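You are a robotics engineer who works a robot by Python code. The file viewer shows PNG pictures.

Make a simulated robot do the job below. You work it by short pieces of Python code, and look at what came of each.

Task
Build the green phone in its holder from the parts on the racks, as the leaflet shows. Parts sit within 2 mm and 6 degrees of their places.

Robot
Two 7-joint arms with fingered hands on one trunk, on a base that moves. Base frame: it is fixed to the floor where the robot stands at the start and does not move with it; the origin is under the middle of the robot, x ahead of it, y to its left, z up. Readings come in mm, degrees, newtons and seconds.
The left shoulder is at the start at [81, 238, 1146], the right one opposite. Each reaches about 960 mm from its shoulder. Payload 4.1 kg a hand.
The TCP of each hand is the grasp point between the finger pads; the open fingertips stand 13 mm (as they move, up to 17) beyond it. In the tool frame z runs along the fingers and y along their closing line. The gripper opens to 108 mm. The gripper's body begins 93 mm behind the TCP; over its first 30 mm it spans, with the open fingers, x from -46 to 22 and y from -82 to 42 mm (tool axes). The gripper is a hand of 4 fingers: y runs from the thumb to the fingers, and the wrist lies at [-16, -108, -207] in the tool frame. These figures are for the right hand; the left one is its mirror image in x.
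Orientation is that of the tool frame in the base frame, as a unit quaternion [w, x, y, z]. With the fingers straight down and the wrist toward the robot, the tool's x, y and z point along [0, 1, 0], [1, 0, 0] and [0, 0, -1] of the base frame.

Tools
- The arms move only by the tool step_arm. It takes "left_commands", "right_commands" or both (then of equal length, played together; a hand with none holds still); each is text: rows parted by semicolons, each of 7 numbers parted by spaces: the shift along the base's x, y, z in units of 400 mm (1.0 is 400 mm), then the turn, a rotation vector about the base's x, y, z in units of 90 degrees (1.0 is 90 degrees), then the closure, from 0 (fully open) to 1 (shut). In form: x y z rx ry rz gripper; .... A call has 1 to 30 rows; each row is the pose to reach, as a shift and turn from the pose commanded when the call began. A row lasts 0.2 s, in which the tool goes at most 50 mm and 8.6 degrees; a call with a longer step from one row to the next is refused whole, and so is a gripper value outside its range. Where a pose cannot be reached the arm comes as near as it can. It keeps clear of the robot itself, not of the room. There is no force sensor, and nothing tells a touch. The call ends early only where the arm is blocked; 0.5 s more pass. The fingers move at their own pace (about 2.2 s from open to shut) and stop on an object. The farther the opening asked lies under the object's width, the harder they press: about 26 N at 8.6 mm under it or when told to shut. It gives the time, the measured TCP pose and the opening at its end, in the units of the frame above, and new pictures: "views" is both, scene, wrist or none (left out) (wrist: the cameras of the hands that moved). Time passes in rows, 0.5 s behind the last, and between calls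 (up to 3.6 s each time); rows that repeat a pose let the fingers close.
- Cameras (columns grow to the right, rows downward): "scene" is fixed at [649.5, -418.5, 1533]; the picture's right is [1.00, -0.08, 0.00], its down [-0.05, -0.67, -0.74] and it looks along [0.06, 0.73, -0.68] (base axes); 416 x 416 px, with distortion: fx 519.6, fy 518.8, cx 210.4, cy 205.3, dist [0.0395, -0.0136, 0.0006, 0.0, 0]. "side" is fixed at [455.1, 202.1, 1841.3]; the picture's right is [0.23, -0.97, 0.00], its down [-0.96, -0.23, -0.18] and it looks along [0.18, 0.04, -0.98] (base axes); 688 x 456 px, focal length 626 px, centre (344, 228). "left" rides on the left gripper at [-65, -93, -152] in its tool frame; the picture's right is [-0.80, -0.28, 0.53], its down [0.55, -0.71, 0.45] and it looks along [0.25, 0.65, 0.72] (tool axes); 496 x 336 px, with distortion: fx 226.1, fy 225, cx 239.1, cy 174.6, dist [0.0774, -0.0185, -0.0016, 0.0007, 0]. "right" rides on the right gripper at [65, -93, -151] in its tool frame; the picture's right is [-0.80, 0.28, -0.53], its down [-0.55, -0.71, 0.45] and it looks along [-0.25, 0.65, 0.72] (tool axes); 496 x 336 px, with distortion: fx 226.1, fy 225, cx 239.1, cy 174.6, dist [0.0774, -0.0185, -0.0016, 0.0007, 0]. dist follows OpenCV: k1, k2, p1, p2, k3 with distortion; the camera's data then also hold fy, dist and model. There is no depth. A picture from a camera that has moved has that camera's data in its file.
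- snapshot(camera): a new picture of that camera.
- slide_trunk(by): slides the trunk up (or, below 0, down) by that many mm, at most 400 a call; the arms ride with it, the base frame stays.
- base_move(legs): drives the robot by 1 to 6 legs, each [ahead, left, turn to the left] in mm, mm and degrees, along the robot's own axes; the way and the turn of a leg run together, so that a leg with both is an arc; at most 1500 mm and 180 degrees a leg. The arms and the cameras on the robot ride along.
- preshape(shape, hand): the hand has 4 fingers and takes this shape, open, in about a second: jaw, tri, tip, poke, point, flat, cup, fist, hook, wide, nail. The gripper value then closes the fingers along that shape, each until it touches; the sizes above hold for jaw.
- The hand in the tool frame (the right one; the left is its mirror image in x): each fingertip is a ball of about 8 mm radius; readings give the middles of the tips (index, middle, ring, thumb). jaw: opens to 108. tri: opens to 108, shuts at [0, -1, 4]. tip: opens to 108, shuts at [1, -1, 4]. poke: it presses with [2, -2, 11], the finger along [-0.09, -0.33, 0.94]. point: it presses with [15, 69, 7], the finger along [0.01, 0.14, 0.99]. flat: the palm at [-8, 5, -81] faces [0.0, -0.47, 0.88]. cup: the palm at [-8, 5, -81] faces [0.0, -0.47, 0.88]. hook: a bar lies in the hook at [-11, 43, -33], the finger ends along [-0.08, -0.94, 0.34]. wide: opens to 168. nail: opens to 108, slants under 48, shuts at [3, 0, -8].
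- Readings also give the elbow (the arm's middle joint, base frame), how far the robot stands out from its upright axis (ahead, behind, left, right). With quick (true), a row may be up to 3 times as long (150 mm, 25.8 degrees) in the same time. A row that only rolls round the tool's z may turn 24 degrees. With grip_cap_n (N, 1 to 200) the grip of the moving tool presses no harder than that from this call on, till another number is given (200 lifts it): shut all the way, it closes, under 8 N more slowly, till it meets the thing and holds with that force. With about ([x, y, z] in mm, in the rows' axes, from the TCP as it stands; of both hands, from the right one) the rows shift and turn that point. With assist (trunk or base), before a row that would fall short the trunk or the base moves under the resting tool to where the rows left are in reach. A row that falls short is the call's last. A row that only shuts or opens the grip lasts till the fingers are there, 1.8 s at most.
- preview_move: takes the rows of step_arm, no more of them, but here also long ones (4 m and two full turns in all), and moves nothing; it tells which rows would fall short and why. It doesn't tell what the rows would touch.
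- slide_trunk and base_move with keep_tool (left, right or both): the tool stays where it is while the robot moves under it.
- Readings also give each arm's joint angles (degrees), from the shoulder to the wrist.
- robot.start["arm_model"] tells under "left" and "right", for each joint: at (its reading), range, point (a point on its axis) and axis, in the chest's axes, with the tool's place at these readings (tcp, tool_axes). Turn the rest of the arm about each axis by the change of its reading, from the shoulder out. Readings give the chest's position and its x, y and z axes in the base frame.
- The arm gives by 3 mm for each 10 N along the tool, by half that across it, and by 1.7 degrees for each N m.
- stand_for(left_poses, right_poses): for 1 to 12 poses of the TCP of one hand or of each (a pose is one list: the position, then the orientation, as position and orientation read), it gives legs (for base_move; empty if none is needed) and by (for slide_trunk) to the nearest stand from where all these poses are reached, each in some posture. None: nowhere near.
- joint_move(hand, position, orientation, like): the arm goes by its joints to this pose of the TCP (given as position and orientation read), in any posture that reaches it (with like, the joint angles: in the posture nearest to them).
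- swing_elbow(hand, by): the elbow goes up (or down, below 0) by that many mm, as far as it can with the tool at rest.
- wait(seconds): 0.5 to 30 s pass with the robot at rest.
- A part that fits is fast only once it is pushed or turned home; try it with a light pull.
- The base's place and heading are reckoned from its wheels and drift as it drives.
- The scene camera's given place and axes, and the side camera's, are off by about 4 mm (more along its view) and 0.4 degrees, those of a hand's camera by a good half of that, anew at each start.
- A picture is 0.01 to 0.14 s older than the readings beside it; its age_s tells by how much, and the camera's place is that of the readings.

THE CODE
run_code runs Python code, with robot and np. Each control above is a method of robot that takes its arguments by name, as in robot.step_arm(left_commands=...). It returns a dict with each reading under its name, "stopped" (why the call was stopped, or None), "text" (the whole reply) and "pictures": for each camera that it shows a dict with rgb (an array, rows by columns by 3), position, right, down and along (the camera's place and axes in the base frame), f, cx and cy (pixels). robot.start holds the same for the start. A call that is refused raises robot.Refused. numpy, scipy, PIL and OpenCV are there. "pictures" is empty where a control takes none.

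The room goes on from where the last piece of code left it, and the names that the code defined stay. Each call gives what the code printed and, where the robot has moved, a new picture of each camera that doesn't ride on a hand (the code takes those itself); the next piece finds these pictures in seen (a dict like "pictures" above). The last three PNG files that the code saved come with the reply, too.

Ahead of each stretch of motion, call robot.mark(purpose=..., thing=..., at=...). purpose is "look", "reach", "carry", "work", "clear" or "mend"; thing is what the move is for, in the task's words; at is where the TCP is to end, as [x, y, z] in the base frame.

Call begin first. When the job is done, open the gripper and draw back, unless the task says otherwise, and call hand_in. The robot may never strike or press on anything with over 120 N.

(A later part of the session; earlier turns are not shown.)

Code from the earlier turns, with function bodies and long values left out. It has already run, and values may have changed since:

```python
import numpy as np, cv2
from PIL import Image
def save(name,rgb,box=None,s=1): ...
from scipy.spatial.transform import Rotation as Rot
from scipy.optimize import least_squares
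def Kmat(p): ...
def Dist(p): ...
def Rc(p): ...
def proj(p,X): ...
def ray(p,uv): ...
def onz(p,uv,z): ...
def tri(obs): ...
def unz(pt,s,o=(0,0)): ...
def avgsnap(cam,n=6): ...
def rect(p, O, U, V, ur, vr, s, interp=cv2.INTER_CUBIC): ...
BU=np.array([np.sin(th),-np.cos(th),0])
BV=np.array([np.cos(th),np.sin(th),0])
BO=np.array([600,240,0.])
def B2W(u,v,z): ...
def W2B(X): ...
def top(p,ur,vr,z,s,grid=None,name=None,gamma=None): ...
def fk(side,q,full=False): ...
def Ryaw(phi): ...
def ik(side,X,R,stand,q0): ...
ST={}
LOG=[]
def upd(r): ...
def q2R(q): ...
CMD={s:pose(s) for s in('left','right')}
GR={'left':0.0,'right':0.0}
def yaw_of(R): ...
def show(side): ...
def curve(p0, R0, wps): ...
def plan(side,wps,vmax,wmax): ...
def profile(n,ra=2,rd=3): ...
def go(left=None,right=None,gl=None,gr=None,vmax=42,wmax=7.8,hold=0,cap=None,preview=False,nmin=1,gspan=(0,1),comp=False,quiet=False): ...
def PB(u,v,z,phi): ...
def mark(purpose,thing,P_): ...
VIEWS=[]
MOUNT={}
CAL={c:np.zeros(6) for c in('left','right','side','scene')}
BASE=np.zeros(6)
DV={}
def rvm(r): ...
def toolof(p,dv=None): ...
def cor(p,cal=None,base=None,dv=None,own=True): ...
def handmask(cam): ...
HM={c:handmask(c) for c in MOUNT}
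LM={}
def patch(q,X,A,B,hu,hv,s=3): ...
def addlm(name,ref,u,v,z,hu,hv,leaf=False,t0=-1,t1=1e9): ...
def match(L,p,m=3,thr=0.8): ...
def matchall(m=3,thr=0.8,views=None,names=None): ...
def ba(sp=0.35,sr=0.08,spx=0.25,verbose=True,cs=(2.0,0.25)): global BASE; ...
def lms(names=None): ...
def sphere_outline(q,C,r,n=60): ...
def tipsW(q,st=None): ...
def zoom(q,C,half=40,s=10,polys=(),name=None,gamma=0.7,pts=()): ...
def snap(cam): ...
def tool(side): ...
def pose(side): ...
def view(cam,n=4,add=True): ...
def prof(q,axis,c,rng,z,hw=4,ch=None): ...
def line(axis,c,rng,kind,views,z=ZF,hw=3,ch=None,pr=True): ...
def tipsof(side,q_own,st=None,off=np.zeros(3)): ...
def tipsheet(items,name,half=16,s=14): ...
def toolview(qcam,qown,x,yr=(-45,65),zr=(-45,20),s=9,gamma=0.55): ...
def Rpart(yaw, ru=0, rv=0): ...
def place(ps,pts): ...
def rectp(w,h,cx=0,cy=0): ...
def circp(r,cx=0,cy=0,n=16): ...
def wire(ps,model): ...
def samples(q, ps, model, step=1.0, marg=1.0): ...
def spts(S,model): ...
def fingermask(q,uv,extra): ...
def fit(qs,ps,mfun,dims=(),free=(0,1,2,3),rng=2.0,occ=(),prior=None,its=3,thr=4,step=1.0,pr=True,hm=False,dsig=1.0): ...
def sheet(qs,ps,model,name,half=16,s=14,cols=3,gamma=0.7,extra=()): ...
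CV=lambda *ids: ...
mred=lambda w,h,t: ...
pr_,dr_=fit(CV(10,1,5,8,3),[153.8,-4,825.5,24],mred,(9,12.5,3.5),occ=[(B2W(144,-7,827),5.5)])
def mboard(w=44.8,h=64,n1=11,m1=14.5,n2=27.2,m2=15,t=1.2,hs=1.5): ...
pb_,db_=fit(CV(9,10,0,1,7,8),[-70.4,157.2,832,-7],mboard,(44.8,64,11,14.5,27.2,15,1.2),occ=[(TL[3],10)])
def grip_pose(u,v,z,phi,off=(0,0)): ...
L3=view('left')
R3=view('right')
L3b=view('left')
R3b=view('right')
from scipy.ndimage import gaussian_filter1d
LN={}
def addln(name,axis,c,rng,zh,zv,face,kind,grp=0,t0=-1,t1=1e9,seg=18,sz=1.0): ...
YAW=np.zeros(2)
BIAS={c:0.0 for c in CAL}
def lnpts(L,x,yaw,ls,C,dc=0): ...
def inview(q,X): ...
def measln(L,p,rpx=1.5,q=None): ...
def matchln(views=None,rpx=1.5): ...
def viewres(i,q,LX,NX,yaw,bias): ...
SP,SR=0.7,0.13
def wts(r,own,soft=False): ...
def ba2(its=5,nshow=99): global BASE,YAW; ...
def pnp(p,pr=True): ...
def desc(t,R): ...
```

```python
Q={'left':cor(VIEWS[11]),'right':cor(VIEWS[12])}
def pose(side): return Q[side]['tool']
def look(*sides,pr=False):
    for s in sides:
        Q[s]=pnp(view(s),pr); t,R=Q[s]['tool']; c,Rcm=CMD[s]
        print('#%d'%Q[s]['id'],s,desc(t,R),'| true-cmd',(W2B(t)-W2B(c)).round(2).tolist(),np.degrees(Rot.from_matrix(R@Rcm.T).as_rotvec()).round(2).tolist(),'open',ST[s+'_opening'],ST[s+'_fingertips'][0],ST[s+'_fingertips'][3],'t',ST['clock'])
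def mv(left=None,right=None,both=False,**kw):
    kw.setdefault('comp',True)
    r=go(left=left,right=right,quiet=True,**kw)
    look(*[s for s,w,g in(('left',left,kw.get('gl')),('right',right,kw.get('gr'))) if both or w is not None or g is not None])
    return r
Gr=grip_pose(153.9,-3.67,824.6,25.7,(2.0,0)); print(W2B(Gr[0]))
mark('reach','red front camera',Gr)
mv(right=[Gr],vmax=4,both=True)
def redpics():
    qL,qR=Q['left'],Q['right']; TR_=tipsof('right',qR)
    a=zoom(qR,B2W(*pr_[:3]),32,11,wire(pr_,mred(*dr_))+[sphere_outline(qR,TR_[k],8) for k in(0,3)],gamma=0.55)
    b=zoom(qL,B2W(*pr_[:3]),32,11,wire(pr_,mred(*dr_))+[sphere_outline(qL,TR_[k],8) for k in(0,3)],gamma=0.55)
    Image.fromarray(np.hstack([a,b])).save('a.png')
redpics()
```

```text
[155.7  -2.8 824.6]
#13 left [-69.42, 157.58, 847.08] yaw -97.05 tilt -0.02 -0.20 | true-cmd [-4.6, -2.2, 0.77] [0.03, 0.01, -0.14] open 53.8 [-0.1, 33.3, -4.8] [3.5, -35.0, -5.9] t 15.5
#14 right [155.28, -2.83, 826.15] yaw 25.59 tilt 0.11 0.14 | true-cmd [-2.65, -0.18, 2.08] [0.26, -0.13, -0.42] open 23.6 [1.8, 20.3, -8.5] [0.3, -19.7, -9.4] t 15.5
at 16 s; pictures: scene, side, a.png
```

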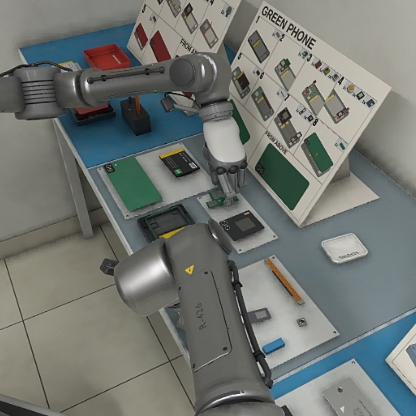

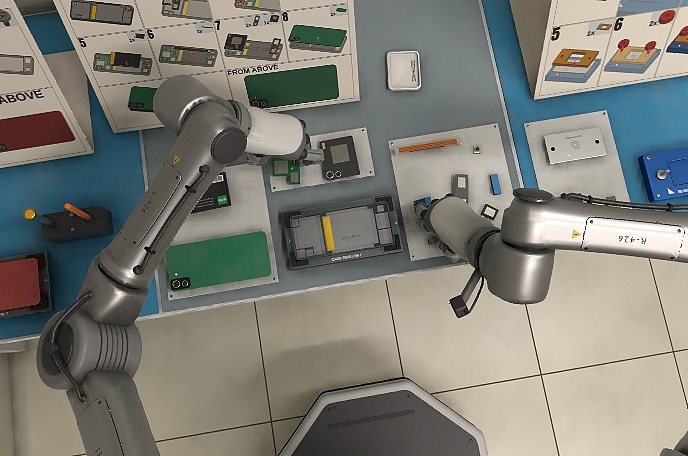

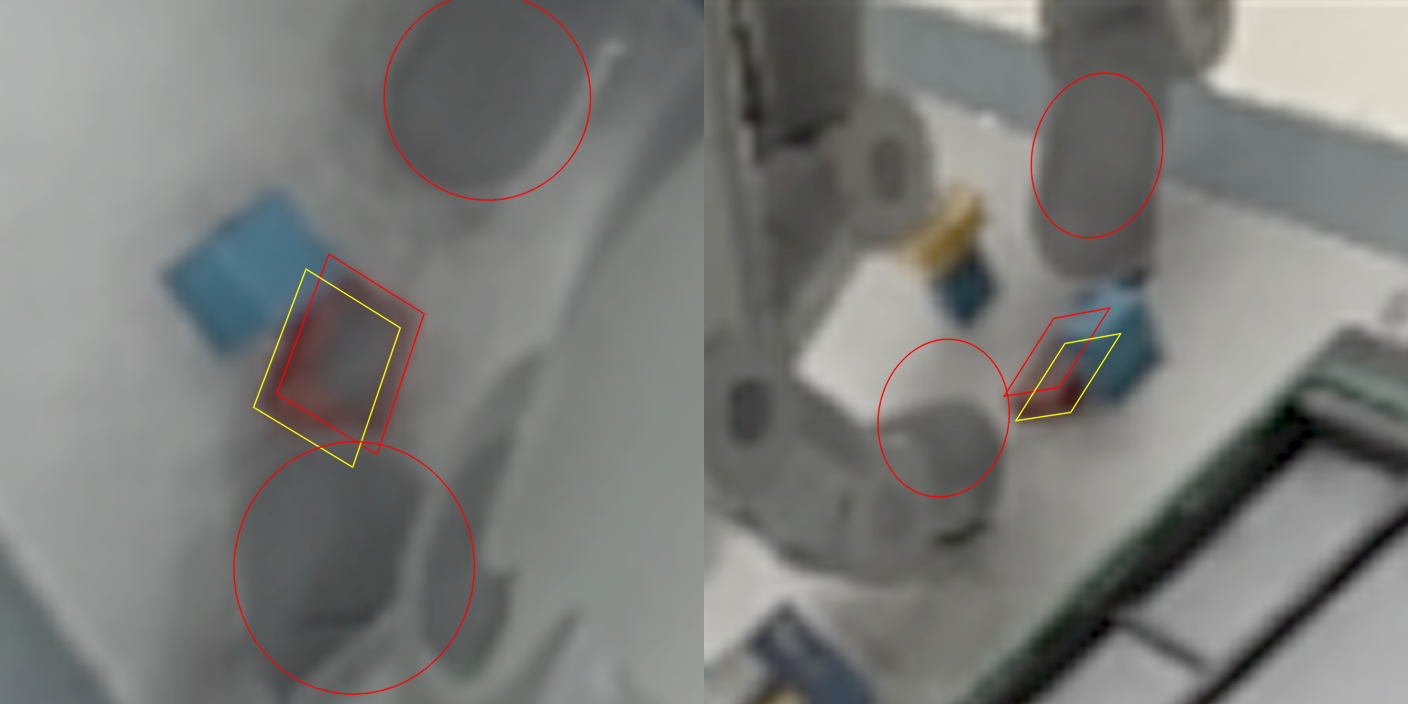

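```python
def grip(side,g,cap=None,hold=0,rows=1,lk=True):
    kw={side+'_commands':'; '.join(['0 0 0 0 0 0 %.4f'%(GR[side]+(g-GR[side])*min(1,(i+1)/rows)) for i in range(rows+hold)])}
    if cap: kw['grip_cap_n']=cap
    r=upd(robot.step_arm(**kw)); GR[side]=g
    if lk: look('left','right')
    return r
r=grip('right',1.0,5)
redpics()
print(r['text'])
```

```text
#15 left [-69.23, 157.64, 846.91] yaw -97.06 tilt -0.04 -0.19 | true-cmd [-4.42, -2.14, 0.6] [0.02, 0.02, -0.15] open 53.8 [-0.1, 33.3, -4.8] [3.5, -35.0, -5.9] t 16.2
#16 right [155.79, -2.96, 825.59] yaw 25.61 tilt 0.16 0.25 | true-cmd [-2.15, -0.3, 1.52] [0.38, -0.14, -0.39] open 11.3 [2.8, 13.9, -7.6] [0.5, -13.1, -9.3] t 16.2
clock: 16.2
left_position: [718.8, 363.5, 846.0]
left_orientation: [0.002, 0.991, 0.137, -0.001]
left_opening: 53.8
left_shape: nail
left_fingertips: [[-0.1, 33.3, -4.8], [9.6, -3.8, -51.4], [27.1, -7.8, -59.5], [3.5, -35.0, -5.9]]
left_joint angles: [57.1, 33.0, -38.9, 83.7, 89.6, -82.5, -48.1]
left_elbow: [353.9, 531.1, 1000.9]
right_position: [657.6, 96.9, 826.4]
right_orientation: [-0.002, 0.353, 0.936, 0.003]
right_opening: 11.3
right_shape: nail
right_fingertips: [[2.8, 13.9, -7.6], [-8.5, -4.1, -50.8], [-27.2, -6.9, -59.9], [0.5, -13.1, -9.3]]
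right_joint angles: [62.1, 63.5, -68.2, 123.9, -131.4, 61.2, -123.4]
right_elbow: [642.5, -315.7, 1108.1]
right joints allow a turn about the tool's z of: [320.0, -30.0]
trunk travel left (down, up): [-646.0, 294.0]
robot x, y, heading: [120.8, 22.9, 23.1]
stands out: [769.0, 289.0, 448.0, 595.0]
chest position: [135.8, 20.2, 1140.7]
chest axes: [[0.9184, 0.3955, -0.0126], [-0.3954, 0.9185, 0.0087], [0.015, -0.003, 0.9999]]
at 16 s; pictures: scene, side, a.png
```

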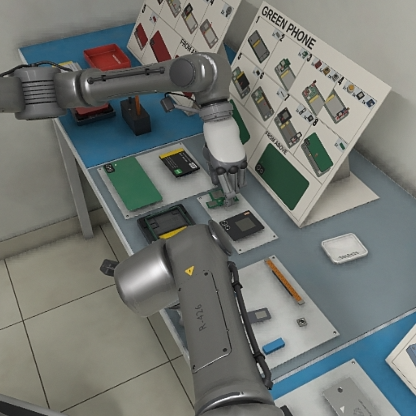

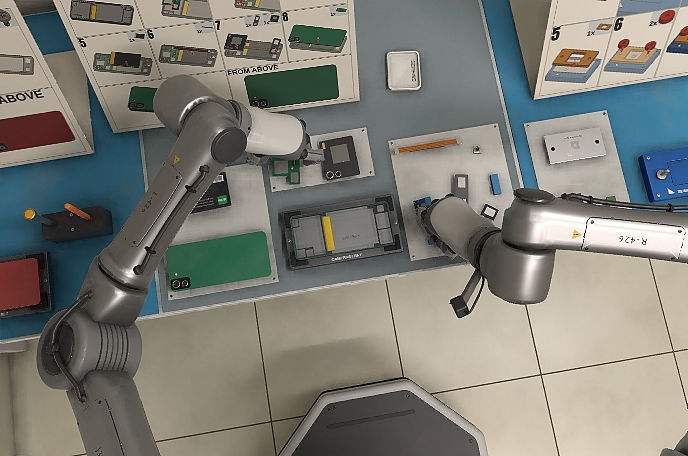

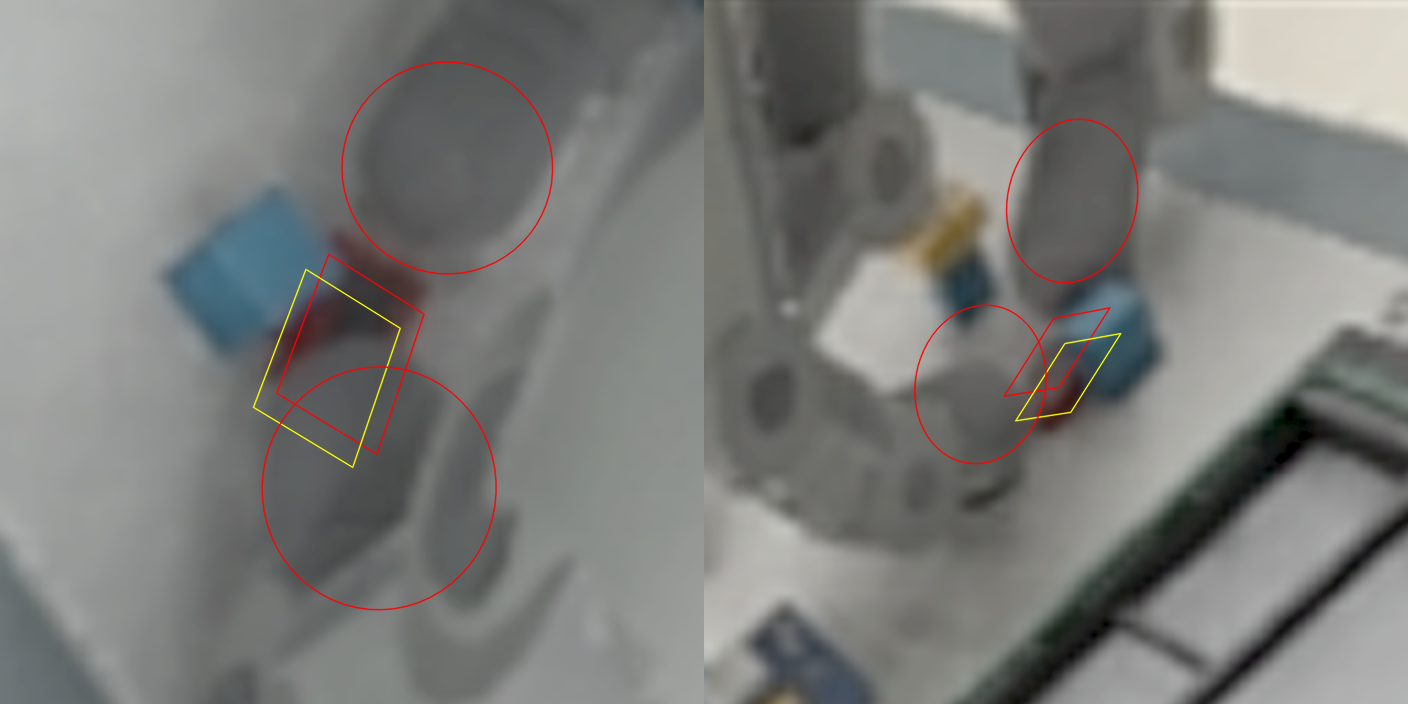

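```python
def rel(side,du=0,dv=0,dz=0,dyaw=0):
    p,R=CMD[side]; return (p+du*BU+dv*BV+[0,0,dz],Rot.from_euler('z',dyaw,degrees=True).as_matrix()@R)
def part_tool(q,ps):
    t,R=q['tool']; return R.T@(B2W(*ps[:3])-t),R.T@Rpart(*ps[3:6])
def part_world(tl,pt):
    t,R=tl; X=t+R@pt[0]; Rp=R@pt[1]; Bm=np.array([BU,BV,[0,0,1.]]).T; M=Bm.T@Rp
    z=M[:,2]; ax=np.cross([0,0,1],z); a=np.arcsin(min(1,np.linalg.norm(ax))); rv=ax/(np.linalg.norm(ax)+1e-12)*a
    Y=Rot.from_rotvec(rv).as_matrix().T@M
    return np.r_[W2B(X),np.degrees(np.arctan2(Y[1,0],Y[0,0])),np.degrees(rv[:2])]
pt_red=part_tool(Q['right'],[153.1,-2.0,825.9,25.7,0,0])
mark('carry','red front camera',B2W(155.8,-3,862))
mv(right=[rel('right',dz=37)],comp=False,vmax=8,both=True)
pr_=part_world(Q['right']['tool'],pt_red); print(pr_)
redpics()
Image.fromarray(toolview(Q['left'],Q['right'],1.5)).save('b.png')
```

```text
#17 left [-69.22, 157.72, 846.96] yaw -97.06 tilt -0.04 -0.20 | true-cmd [-4.4, -2.06, 0.65] [0.02, 0.02, -0.15] open 53.8 [-0.1, 33.3, -4.8] [3.5, -35.0, -5.9] t 18.4
#18 right [156.61, -4.55, 860.61] yaw 25.62 tilt -0.12 0.06 | true-cmd [-1.33, -1.89, -0.46] [0.1, 0.05, -0.39] open 6.2 [2.4, 12.6, -8.2] [1.7, -10.8, -8.6] t 18.4
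[153.9  -3.6 860.9  25.7  -0.3  -0.2]
at 18 s; pictures: scene, side, a.png, b.png
```

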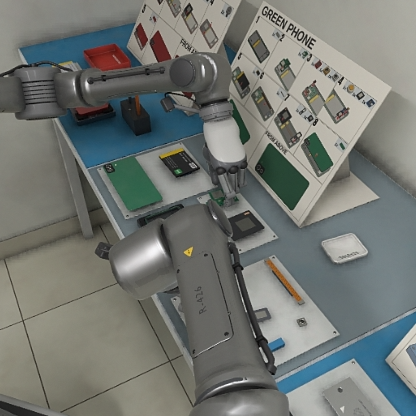

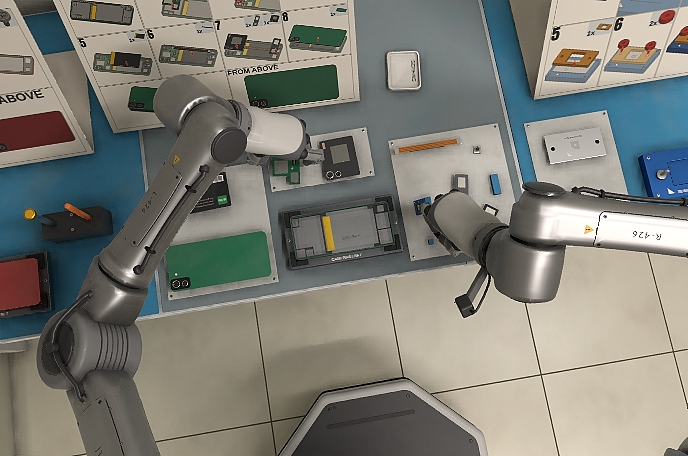

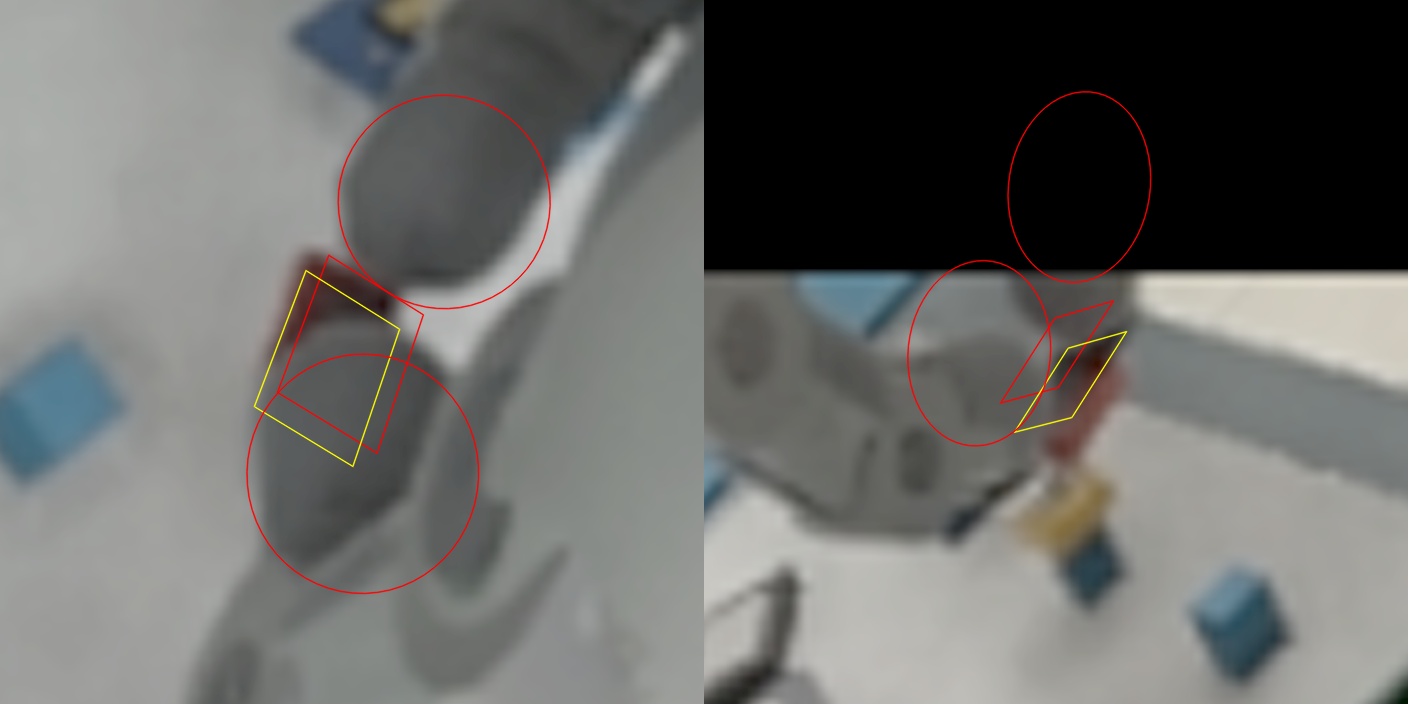

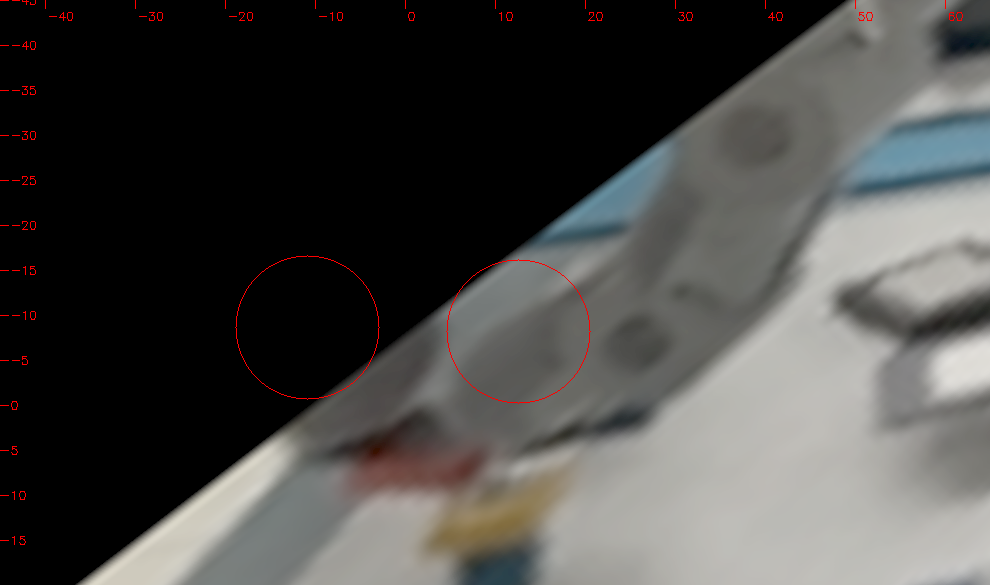

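```python
look('right')
qL,qR=Q['left'],Q['right']
TR_=tipsof('right',qR)
# search the pose by the red area in both views
def redness(q):
    g=q['rgb'].astype(np.float32); return (g[...,0]-(g[...,1]+g[...,2])/2)/(g.mean(2)+20)
ims=[]
for q in(qR,qL):
    ims.append(zoom(q,B2W(153,-4,858),14,24,gamma=0.5))
Image.fromarray(np.hstack(ims)).save('a.png')
for q in(qR,qL): print(proj(q,B2W(153,-4,858))[0]-14)
```

```text
#19 right [156.61, -4.55, 860.62] yaw 25.62 tilt -0.12 0.06 | true-cmd [-1.32, -1.9, -0.45] [0.1, 0.05, -0.39] open 6.2 [2.4, 12.6, -8.2] [1.7, -10.8, -8.6] t 18.4
[217.2 206.4]
[250.5  -5.2]
at 18 s; pictures: a.png
```

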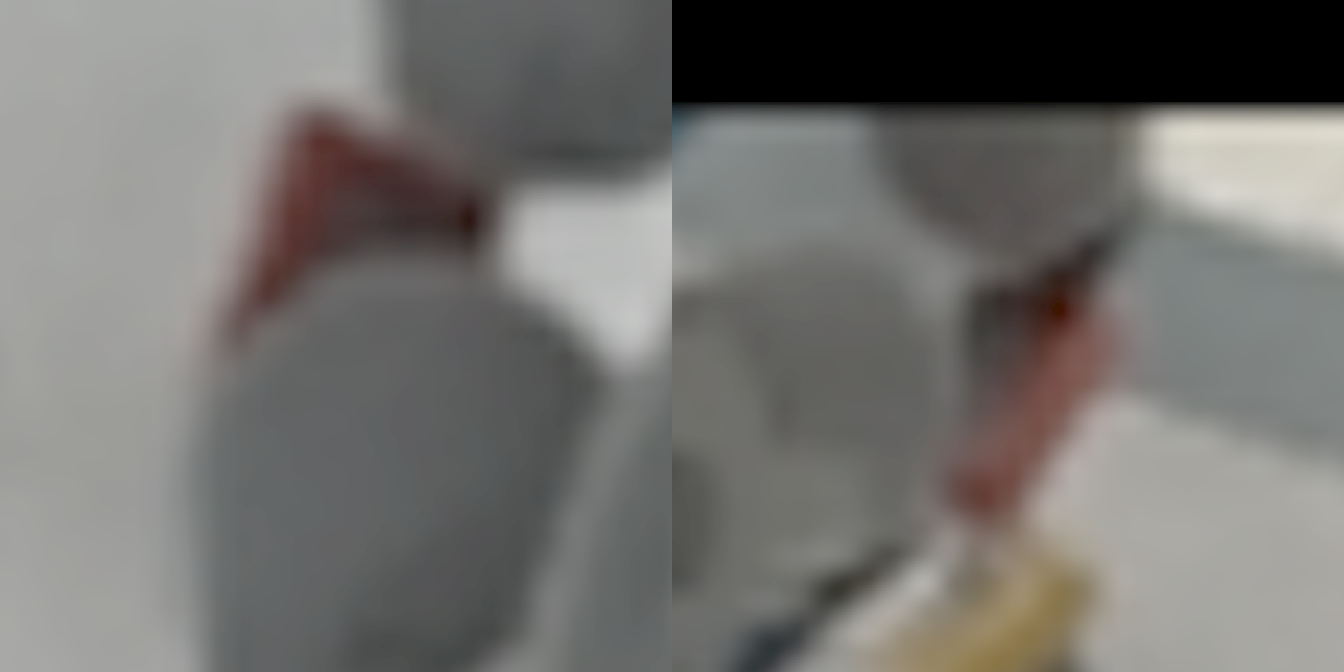

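```python
DRED=(9.0,12.4,3.5); MRED=mred(*DRED)
def manual(ps0,items,free=(0,1,2,3,4,5),prior=(3,3,3,10,8,8)):
    # items: (q, part point(s), pixel); one point = corner, two points = on that edge
    ps0=np.array(list(ps0)+[0]*(6-len(ps0)),float); free=list(free)
    def res(x):
        p=ps0.copy(); p[free]=x; r=[]
        for q,A,uv in items:
            A=np.atleast_2d(A); e=proj(q,place(p,A))
            if len(A)==1: r+=list((e[0]-uv)/0.4)
            else: d=e[1]-e[0]; d/=np.linalg.norm(d); r.append(((np.array(uv)-e[0])@[d[1],-d[0]])/0.3)
        return np.r_[r,(x-ps0[free])/np.array(prior)[free]]
    s=least_squares(res,ps0[free]); p=ps0.copy(); p[free]=s.x; print('manual',p.round(2).tolist(),'res',s.fun[:-len(free)].round(1).tolist()); return p
oR=np.array([217.2,206.4]); oL=np.array([250.5,-5.2]); w,h,t=4.5,6.2,3.5
zR=lambda x,y:oR+np.array([x,y])/24; zL=lambda x,y:oL+np.array([x-672,y])/24
it=[(qR,[(-w,h,0),(w,h,0)],zR(340,112)),(qR,[(-w,h,0),(w,h,0)],zR(400,140)),(qR,[(-w,h,-t),(-w,-h,-t)],zR(257,175)),(qR,[(-w,h,-t),(-w,-h,-t)],zR(218,310)),(qR,[(w,h,0),(w,-h,0)],zR(497,235)),
    (qL,[(-w,h,-t),(-w,-h,-t)],zL(1090,420)),(qL,[(-w,h,-t),(-w,-h,-t)],zL(1035,490)),(qL,[(-w,h,0),(-w,-h,0)],zL(1010,385)),(qL,(-w,-h,-t),zL(1135,355))]
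pr_=manual([153.9,-3.6,858,25.7],it)
sheet([qR,qL],pr_,MRED,'a.png',half=14,s=24,cols=2,gamma=0.5)
pt_red=part_tool(qR,pr_); print(pt_red[0])
```

```text
manual [153.52, -0.97, 856.49, 32.39, -0.74, 10.69] res [-0.3, 0.8, 0.9, 1.1, -1.2, -1.4, -0.6, 1.3, -1.5, 0.2]
[1.2 4.6 4.1]
at 18 s; pictures: a.png
```

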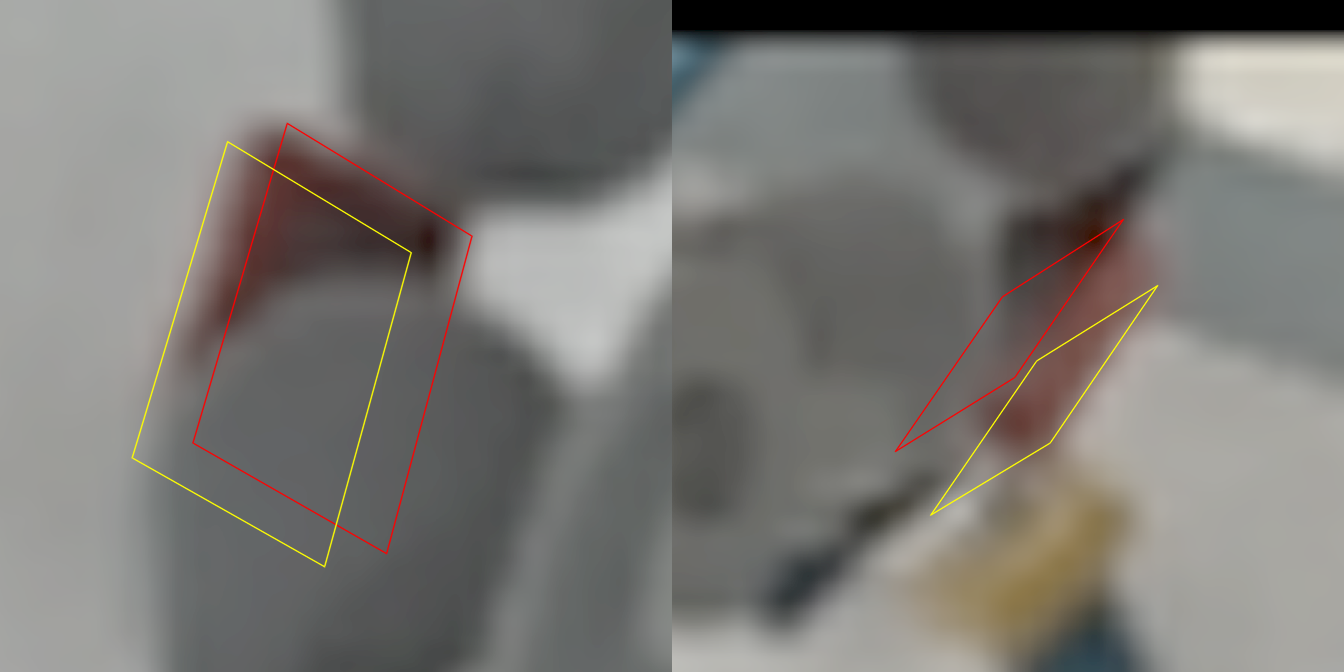

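```python
MBOARD=mboard(*db_)
pb_,_=fit(CV(9,11,13,10,0,1,7),pb_,lambda:MBOARD,occ=[(tipsof('left',cor(VIEWS[i]))[k],11) for i in(9,11) for k in(0,3)])
gbB=W2B(place(pb_,[(0,2.5,0)])[0])
Gb=grip_pose(gbB[0],gbB[1],835.3,-90+pb_[3],(-0.3,1.5)); print(W2B(Gb[0]))
mark('reach','main board',Gb)
mv(left=[Gb],vmax=5,both=True)
def pics(ps,model,side,half=(45,45),s=8,name='a.png',gamma=0.6):
    T=tipsof(side,Q[side]); ex=lambda q:[(sphere_outline(q,T[k],8),(0,255,255)) for k in(0,3)]
    o='left' if side=='right' else 'right'
    Image.fromarray(np.hstack([zoom(q,B2W(*ps[:3]),half,s,wire(ps,model)+ex(q),gamma=gamma) for q in(Q[side],Q[o])])).save(name)
pics(pb_,MBOARD,'left')
```

```text
pose [-70.1, 157.17, 832.23, -7.07, 0.0, 0.0] dims [] sd [0.02, 0.03, 0.03, 0.05] | n,med px [(9, 158, 0.08), (11, 131, 0.08), (13, 131, 0.08), (10, 139, 0.2), (0, 168, 0.07), (1, 152, 0.17), (7, 159, 0.17)]
[-71.2 160.1 835.3]
#20 left [-70.51, 160.14, 834.71] yaw -97.05 tilt -0.05 -0.26 | true-cmd [-3.67, -2.06, 0.06] [-0.24, -0.04, -0.12] open 53.8 [-0.1, 33.3, -4.8] [3.5, -35.0, -5.9] t 19.6
#21 right [156.51, -4.35, 860.73] yaw 25.63 tilt -0.11 0.08 | true-cmd [-1.42, -1.69, -0.35] [0.12, 0.05, -0.37] open 6.2 [2.4, 12.6, -8.2] [1.7, -10.8, -8.6] t 19.6
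at 20 s; pictures: scene, side, a.png
```

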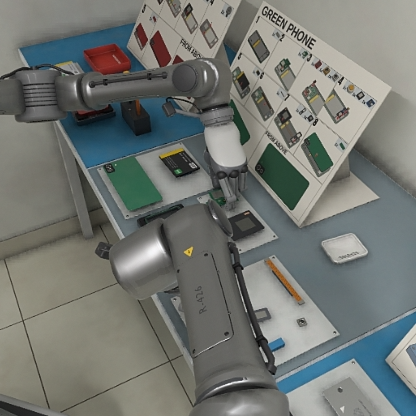

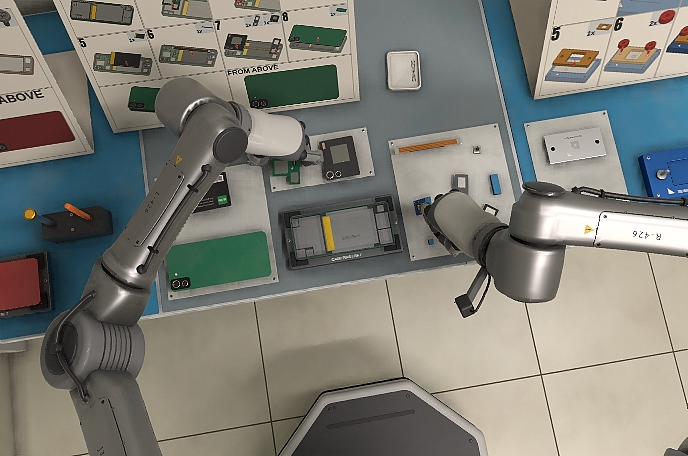

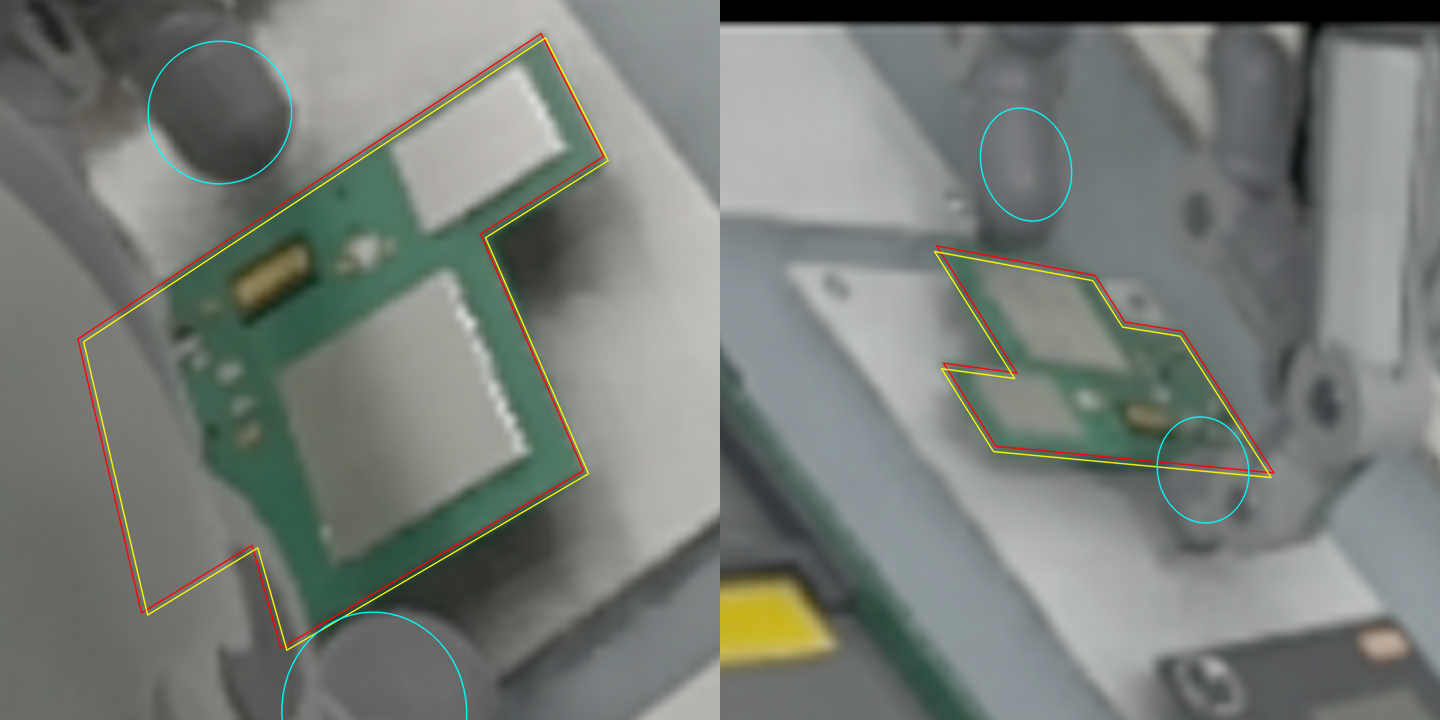

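```python
r=grip('left',1.0,4,hold=2)
T=tipsof('left',Q['left'])
def hocc(side,r=10):
    T=tipsof(side,Q[side]); t,R=Q[side]['tool']
    return [(T[0]+R[:,2]*2,r),(T[3]+R[:,2]*2,r),(T[0]+R@[0,12,-3],r+1),(T[3]+R@[0,-10,-12],r+2),(T[0]+R@[0,20,-15],r+1),(T[3]+R@[0,-18,-28],r+4)]
HM0={c:HM[c].copy() for c in HM}
def tightmask(cam):
    m=np.zeros((336,496),np.uint8)
    pl=np.array([(1240,440),(1195,450),(1000,360),(810,290),(750,290),(715,325),(640,400),(660,460),(625,520),(615,560),(590,600),(585,650),(600,840),(1240,840)])/2.5
    if cam=='left': pl=np.array([(0,420),(360,280),(440,280),(470,315),(530,370),(520,455),(560,520),(575,570),(600,610),(610,660),(560,790),(440,690),(330,620),(110,840),(0,840)])/2.5
    cv2.fillPoly(m,[pl.astype(np.int32)],1); return m
TM={c:tightmask(c) for c in MOUNT}
def fith(side,ps,model,qs=None,free=(0,1,2,3,4,5),r=10,**kw):
    global HM
    HM=TM
    try: out=fit(qs or [Q['left'],Q['right']],ps,lambda:model,free=free,occ=hocc(side,r),hm=True,**kw)[0]
    finally: HM=HM0
    return out
pb1=fith('left',pb_,MBOARD,rng=3)
pics(pb1,MBOARD,'left')
```

```text
#22 left [-70.22, 160.23, 835.35] yaw -97.05 tilt -0.01 -0.27 | true-cmd [-3.38, -1.97, 0.7] [-0.24, -0.08, -0.13] open 38.1 [-0.7, 25.0, -8.5] [0.8, -29.9, -8.9] t 21.3
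#23 right [156.61, -4.41, 860.73] yaw 25.63 tilt -0.11 0.08 | true-cmd [-1.32, -1.76, -0.34] [0.12, 0.05, -0.38] open 6.6 [3.1, 12.0, -8.2] [1.7, -10.8, -8.6] t 21.3
pose [-70.71, 157.07, 831.48, -7.24, 1.01, 3.23] dims [] sd [0.07, 0.05, 0.06, 0.15, 0.2, 0.22] | n,med px [(22, 80, 0.19), (23, 146, 0.33)]
at 21 s; pictures: scene, side, a.png
```

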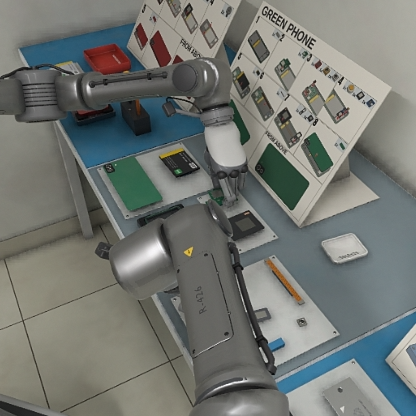

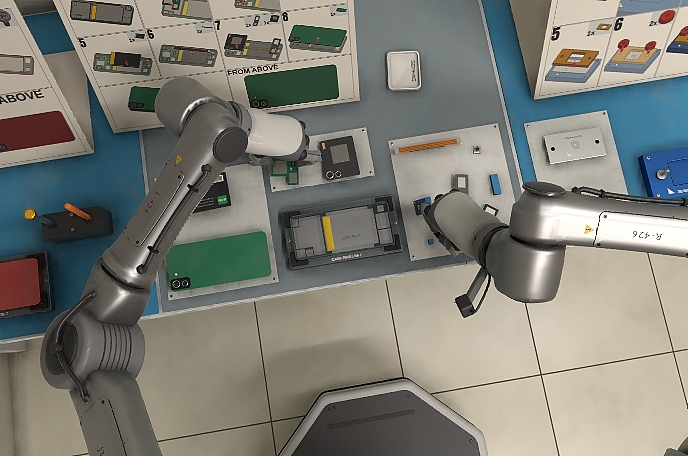

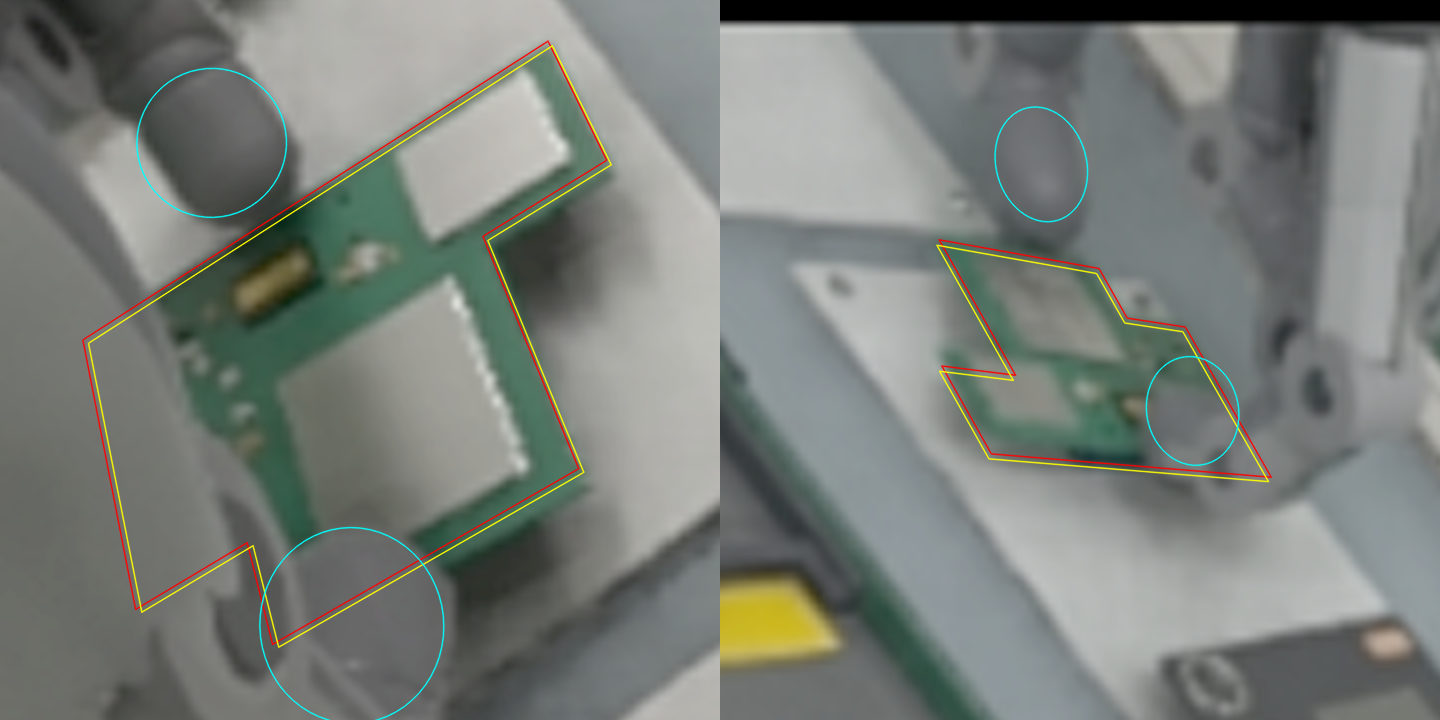

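```python
def mb2(x1,y1,w1,h1,x2,y2,w2,h2,z): return [(rectp(w1,h1,x1,y1),0,z),(rectp(w2,h2,x2,y2),0,z)]
_,ds_=fit(CV(9,11,10,0,1,7),pb_,mb2,(-8.5,0,22.5,23,13.2,-19.5,13,17.5,1.2),free=(),rng=2)
MBOARD=mboard(*db_)+mb2(*ds_)
def best(side,ps,model,offs,**kw):
    res=[]
    for o in offs:
        p=np.array(ps,float).copy(); p[:len(o)]+=o; res.append(fith(side,p,model,**kw))
    return res
r_=best('left',pb_,MBOARD,[(-2,0,0),(-2.5,0,0.5)],rng=2,its=4)
pb1=r_[0]; pics(pb1,MBOARD,'left')
```

```text
pose [-70.1, 157.17, 832.23, -7.07, 0.0, 0.0] dims [-8.0, -1.96, 20.84, 21.43, 13.74, -20.57, 11.14, 16.33, 2.27] sd [0.03, 0.04, 0.07, 0.08, 0.04, 0.05, 0.1, 0.1, 0.07] | n,med px [(9, 128, 0.07), (11, 127, 0.19), (10, 126, 0.32), (0, 121, 0.17), (1, 127, 0.17), (7, 128, 0.31)]
pose [-72.04, 156.89, 832.26, -8.26, -0.51, 0.27] dims [] sd [0.04, 0.03, 0.04, 0.11, 0.13, 0.15] | n,med px [(22, 221, 0.17), (23, 247, 0.19)]
pose [-72.05, 156.9, 832.26, -8.25, -0.53, 0.3] dims [] sd [0.04, 0.03, 0.04, 0.1, 0.13, 0.15] | n,med px [(22, 221, 0.17), (23, 247, 0.2)]
at 21 s; pictures: a.png
```

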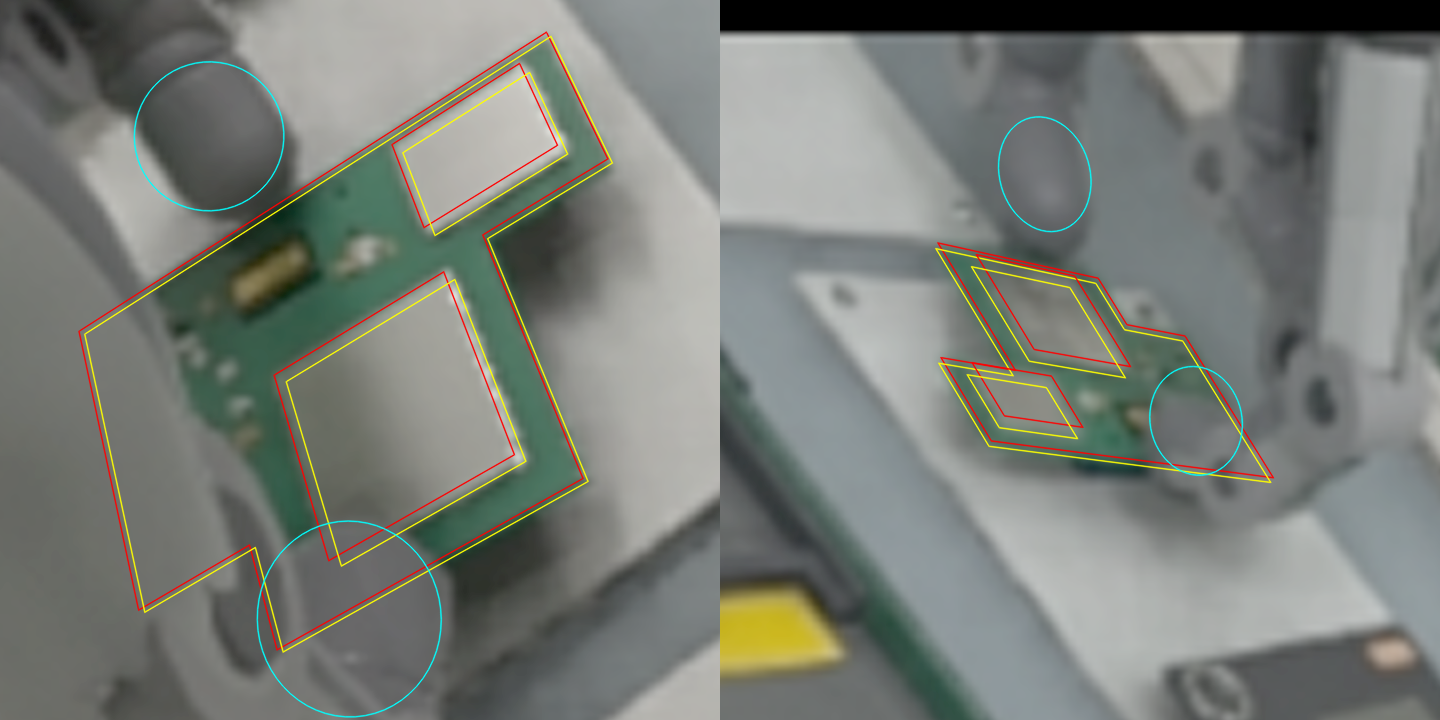

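```python
pt_b=part_tool(Q['left'],pb1); print(pt_b[0])
mark('carry','main board',B2W(-51,35,846))
mv(left=[rel('left',dz=7)],comp=False,vmax=3,both=True)
pb2=part_world(Q['left']['tool'],pt_b)
r_=best('left',pb2,MBOARD,[(0,0,0),(0,0,-2)],rng=2,its=4)
pb2=r_[0]; pics(pb2,MBOARD,'left'); print(part_tool(Q['left'],pb2)[0])
```

```text
[-3.5 -1.4  3.1]
#24 left [-71.73, 161.37, 840.31] yaw -97.08 tilt -0.01 -0.21 | true-cmd [-4.89, -0.83, -1.34] [-0.18, -0.06, -0.15] open 37.3 [-0.7, 25.0, -8.5] [1.5, -29.1, -8.7] t 22.5
#25 right [156.54, -4.25, 860.64] yaw 25.64 tilt -0.12 0.09 | true-cmd [-1.4, -1.6, -0.43] [0.12, 0.05, -0.37] open 6.8 [3.1, 12.0, -8.2] [1.7, -10.8, -8.6] t 22.5
pose [-74.05, 157.93, 836.06, -7.83, 7.27, -0.9] dims [] sd [0.04, 0.04, 0.05, 0.11, 0.14, 0.17] | n,med px [(24, 205, 0.14), (25, 236, 0.37)]
pose [-73.88, 157.98, 835.87, -7.52, 7.75, -0.84] dims [] sd [0.04, 0.03, 0.04, 0.11, 0.13, 0.16] | n,med px [(24, 202, 0.15), (25, 264, 0.3)]
[-3.7 -1.9  4.2]
at 22 s; pictures: scene, side, a.png
```

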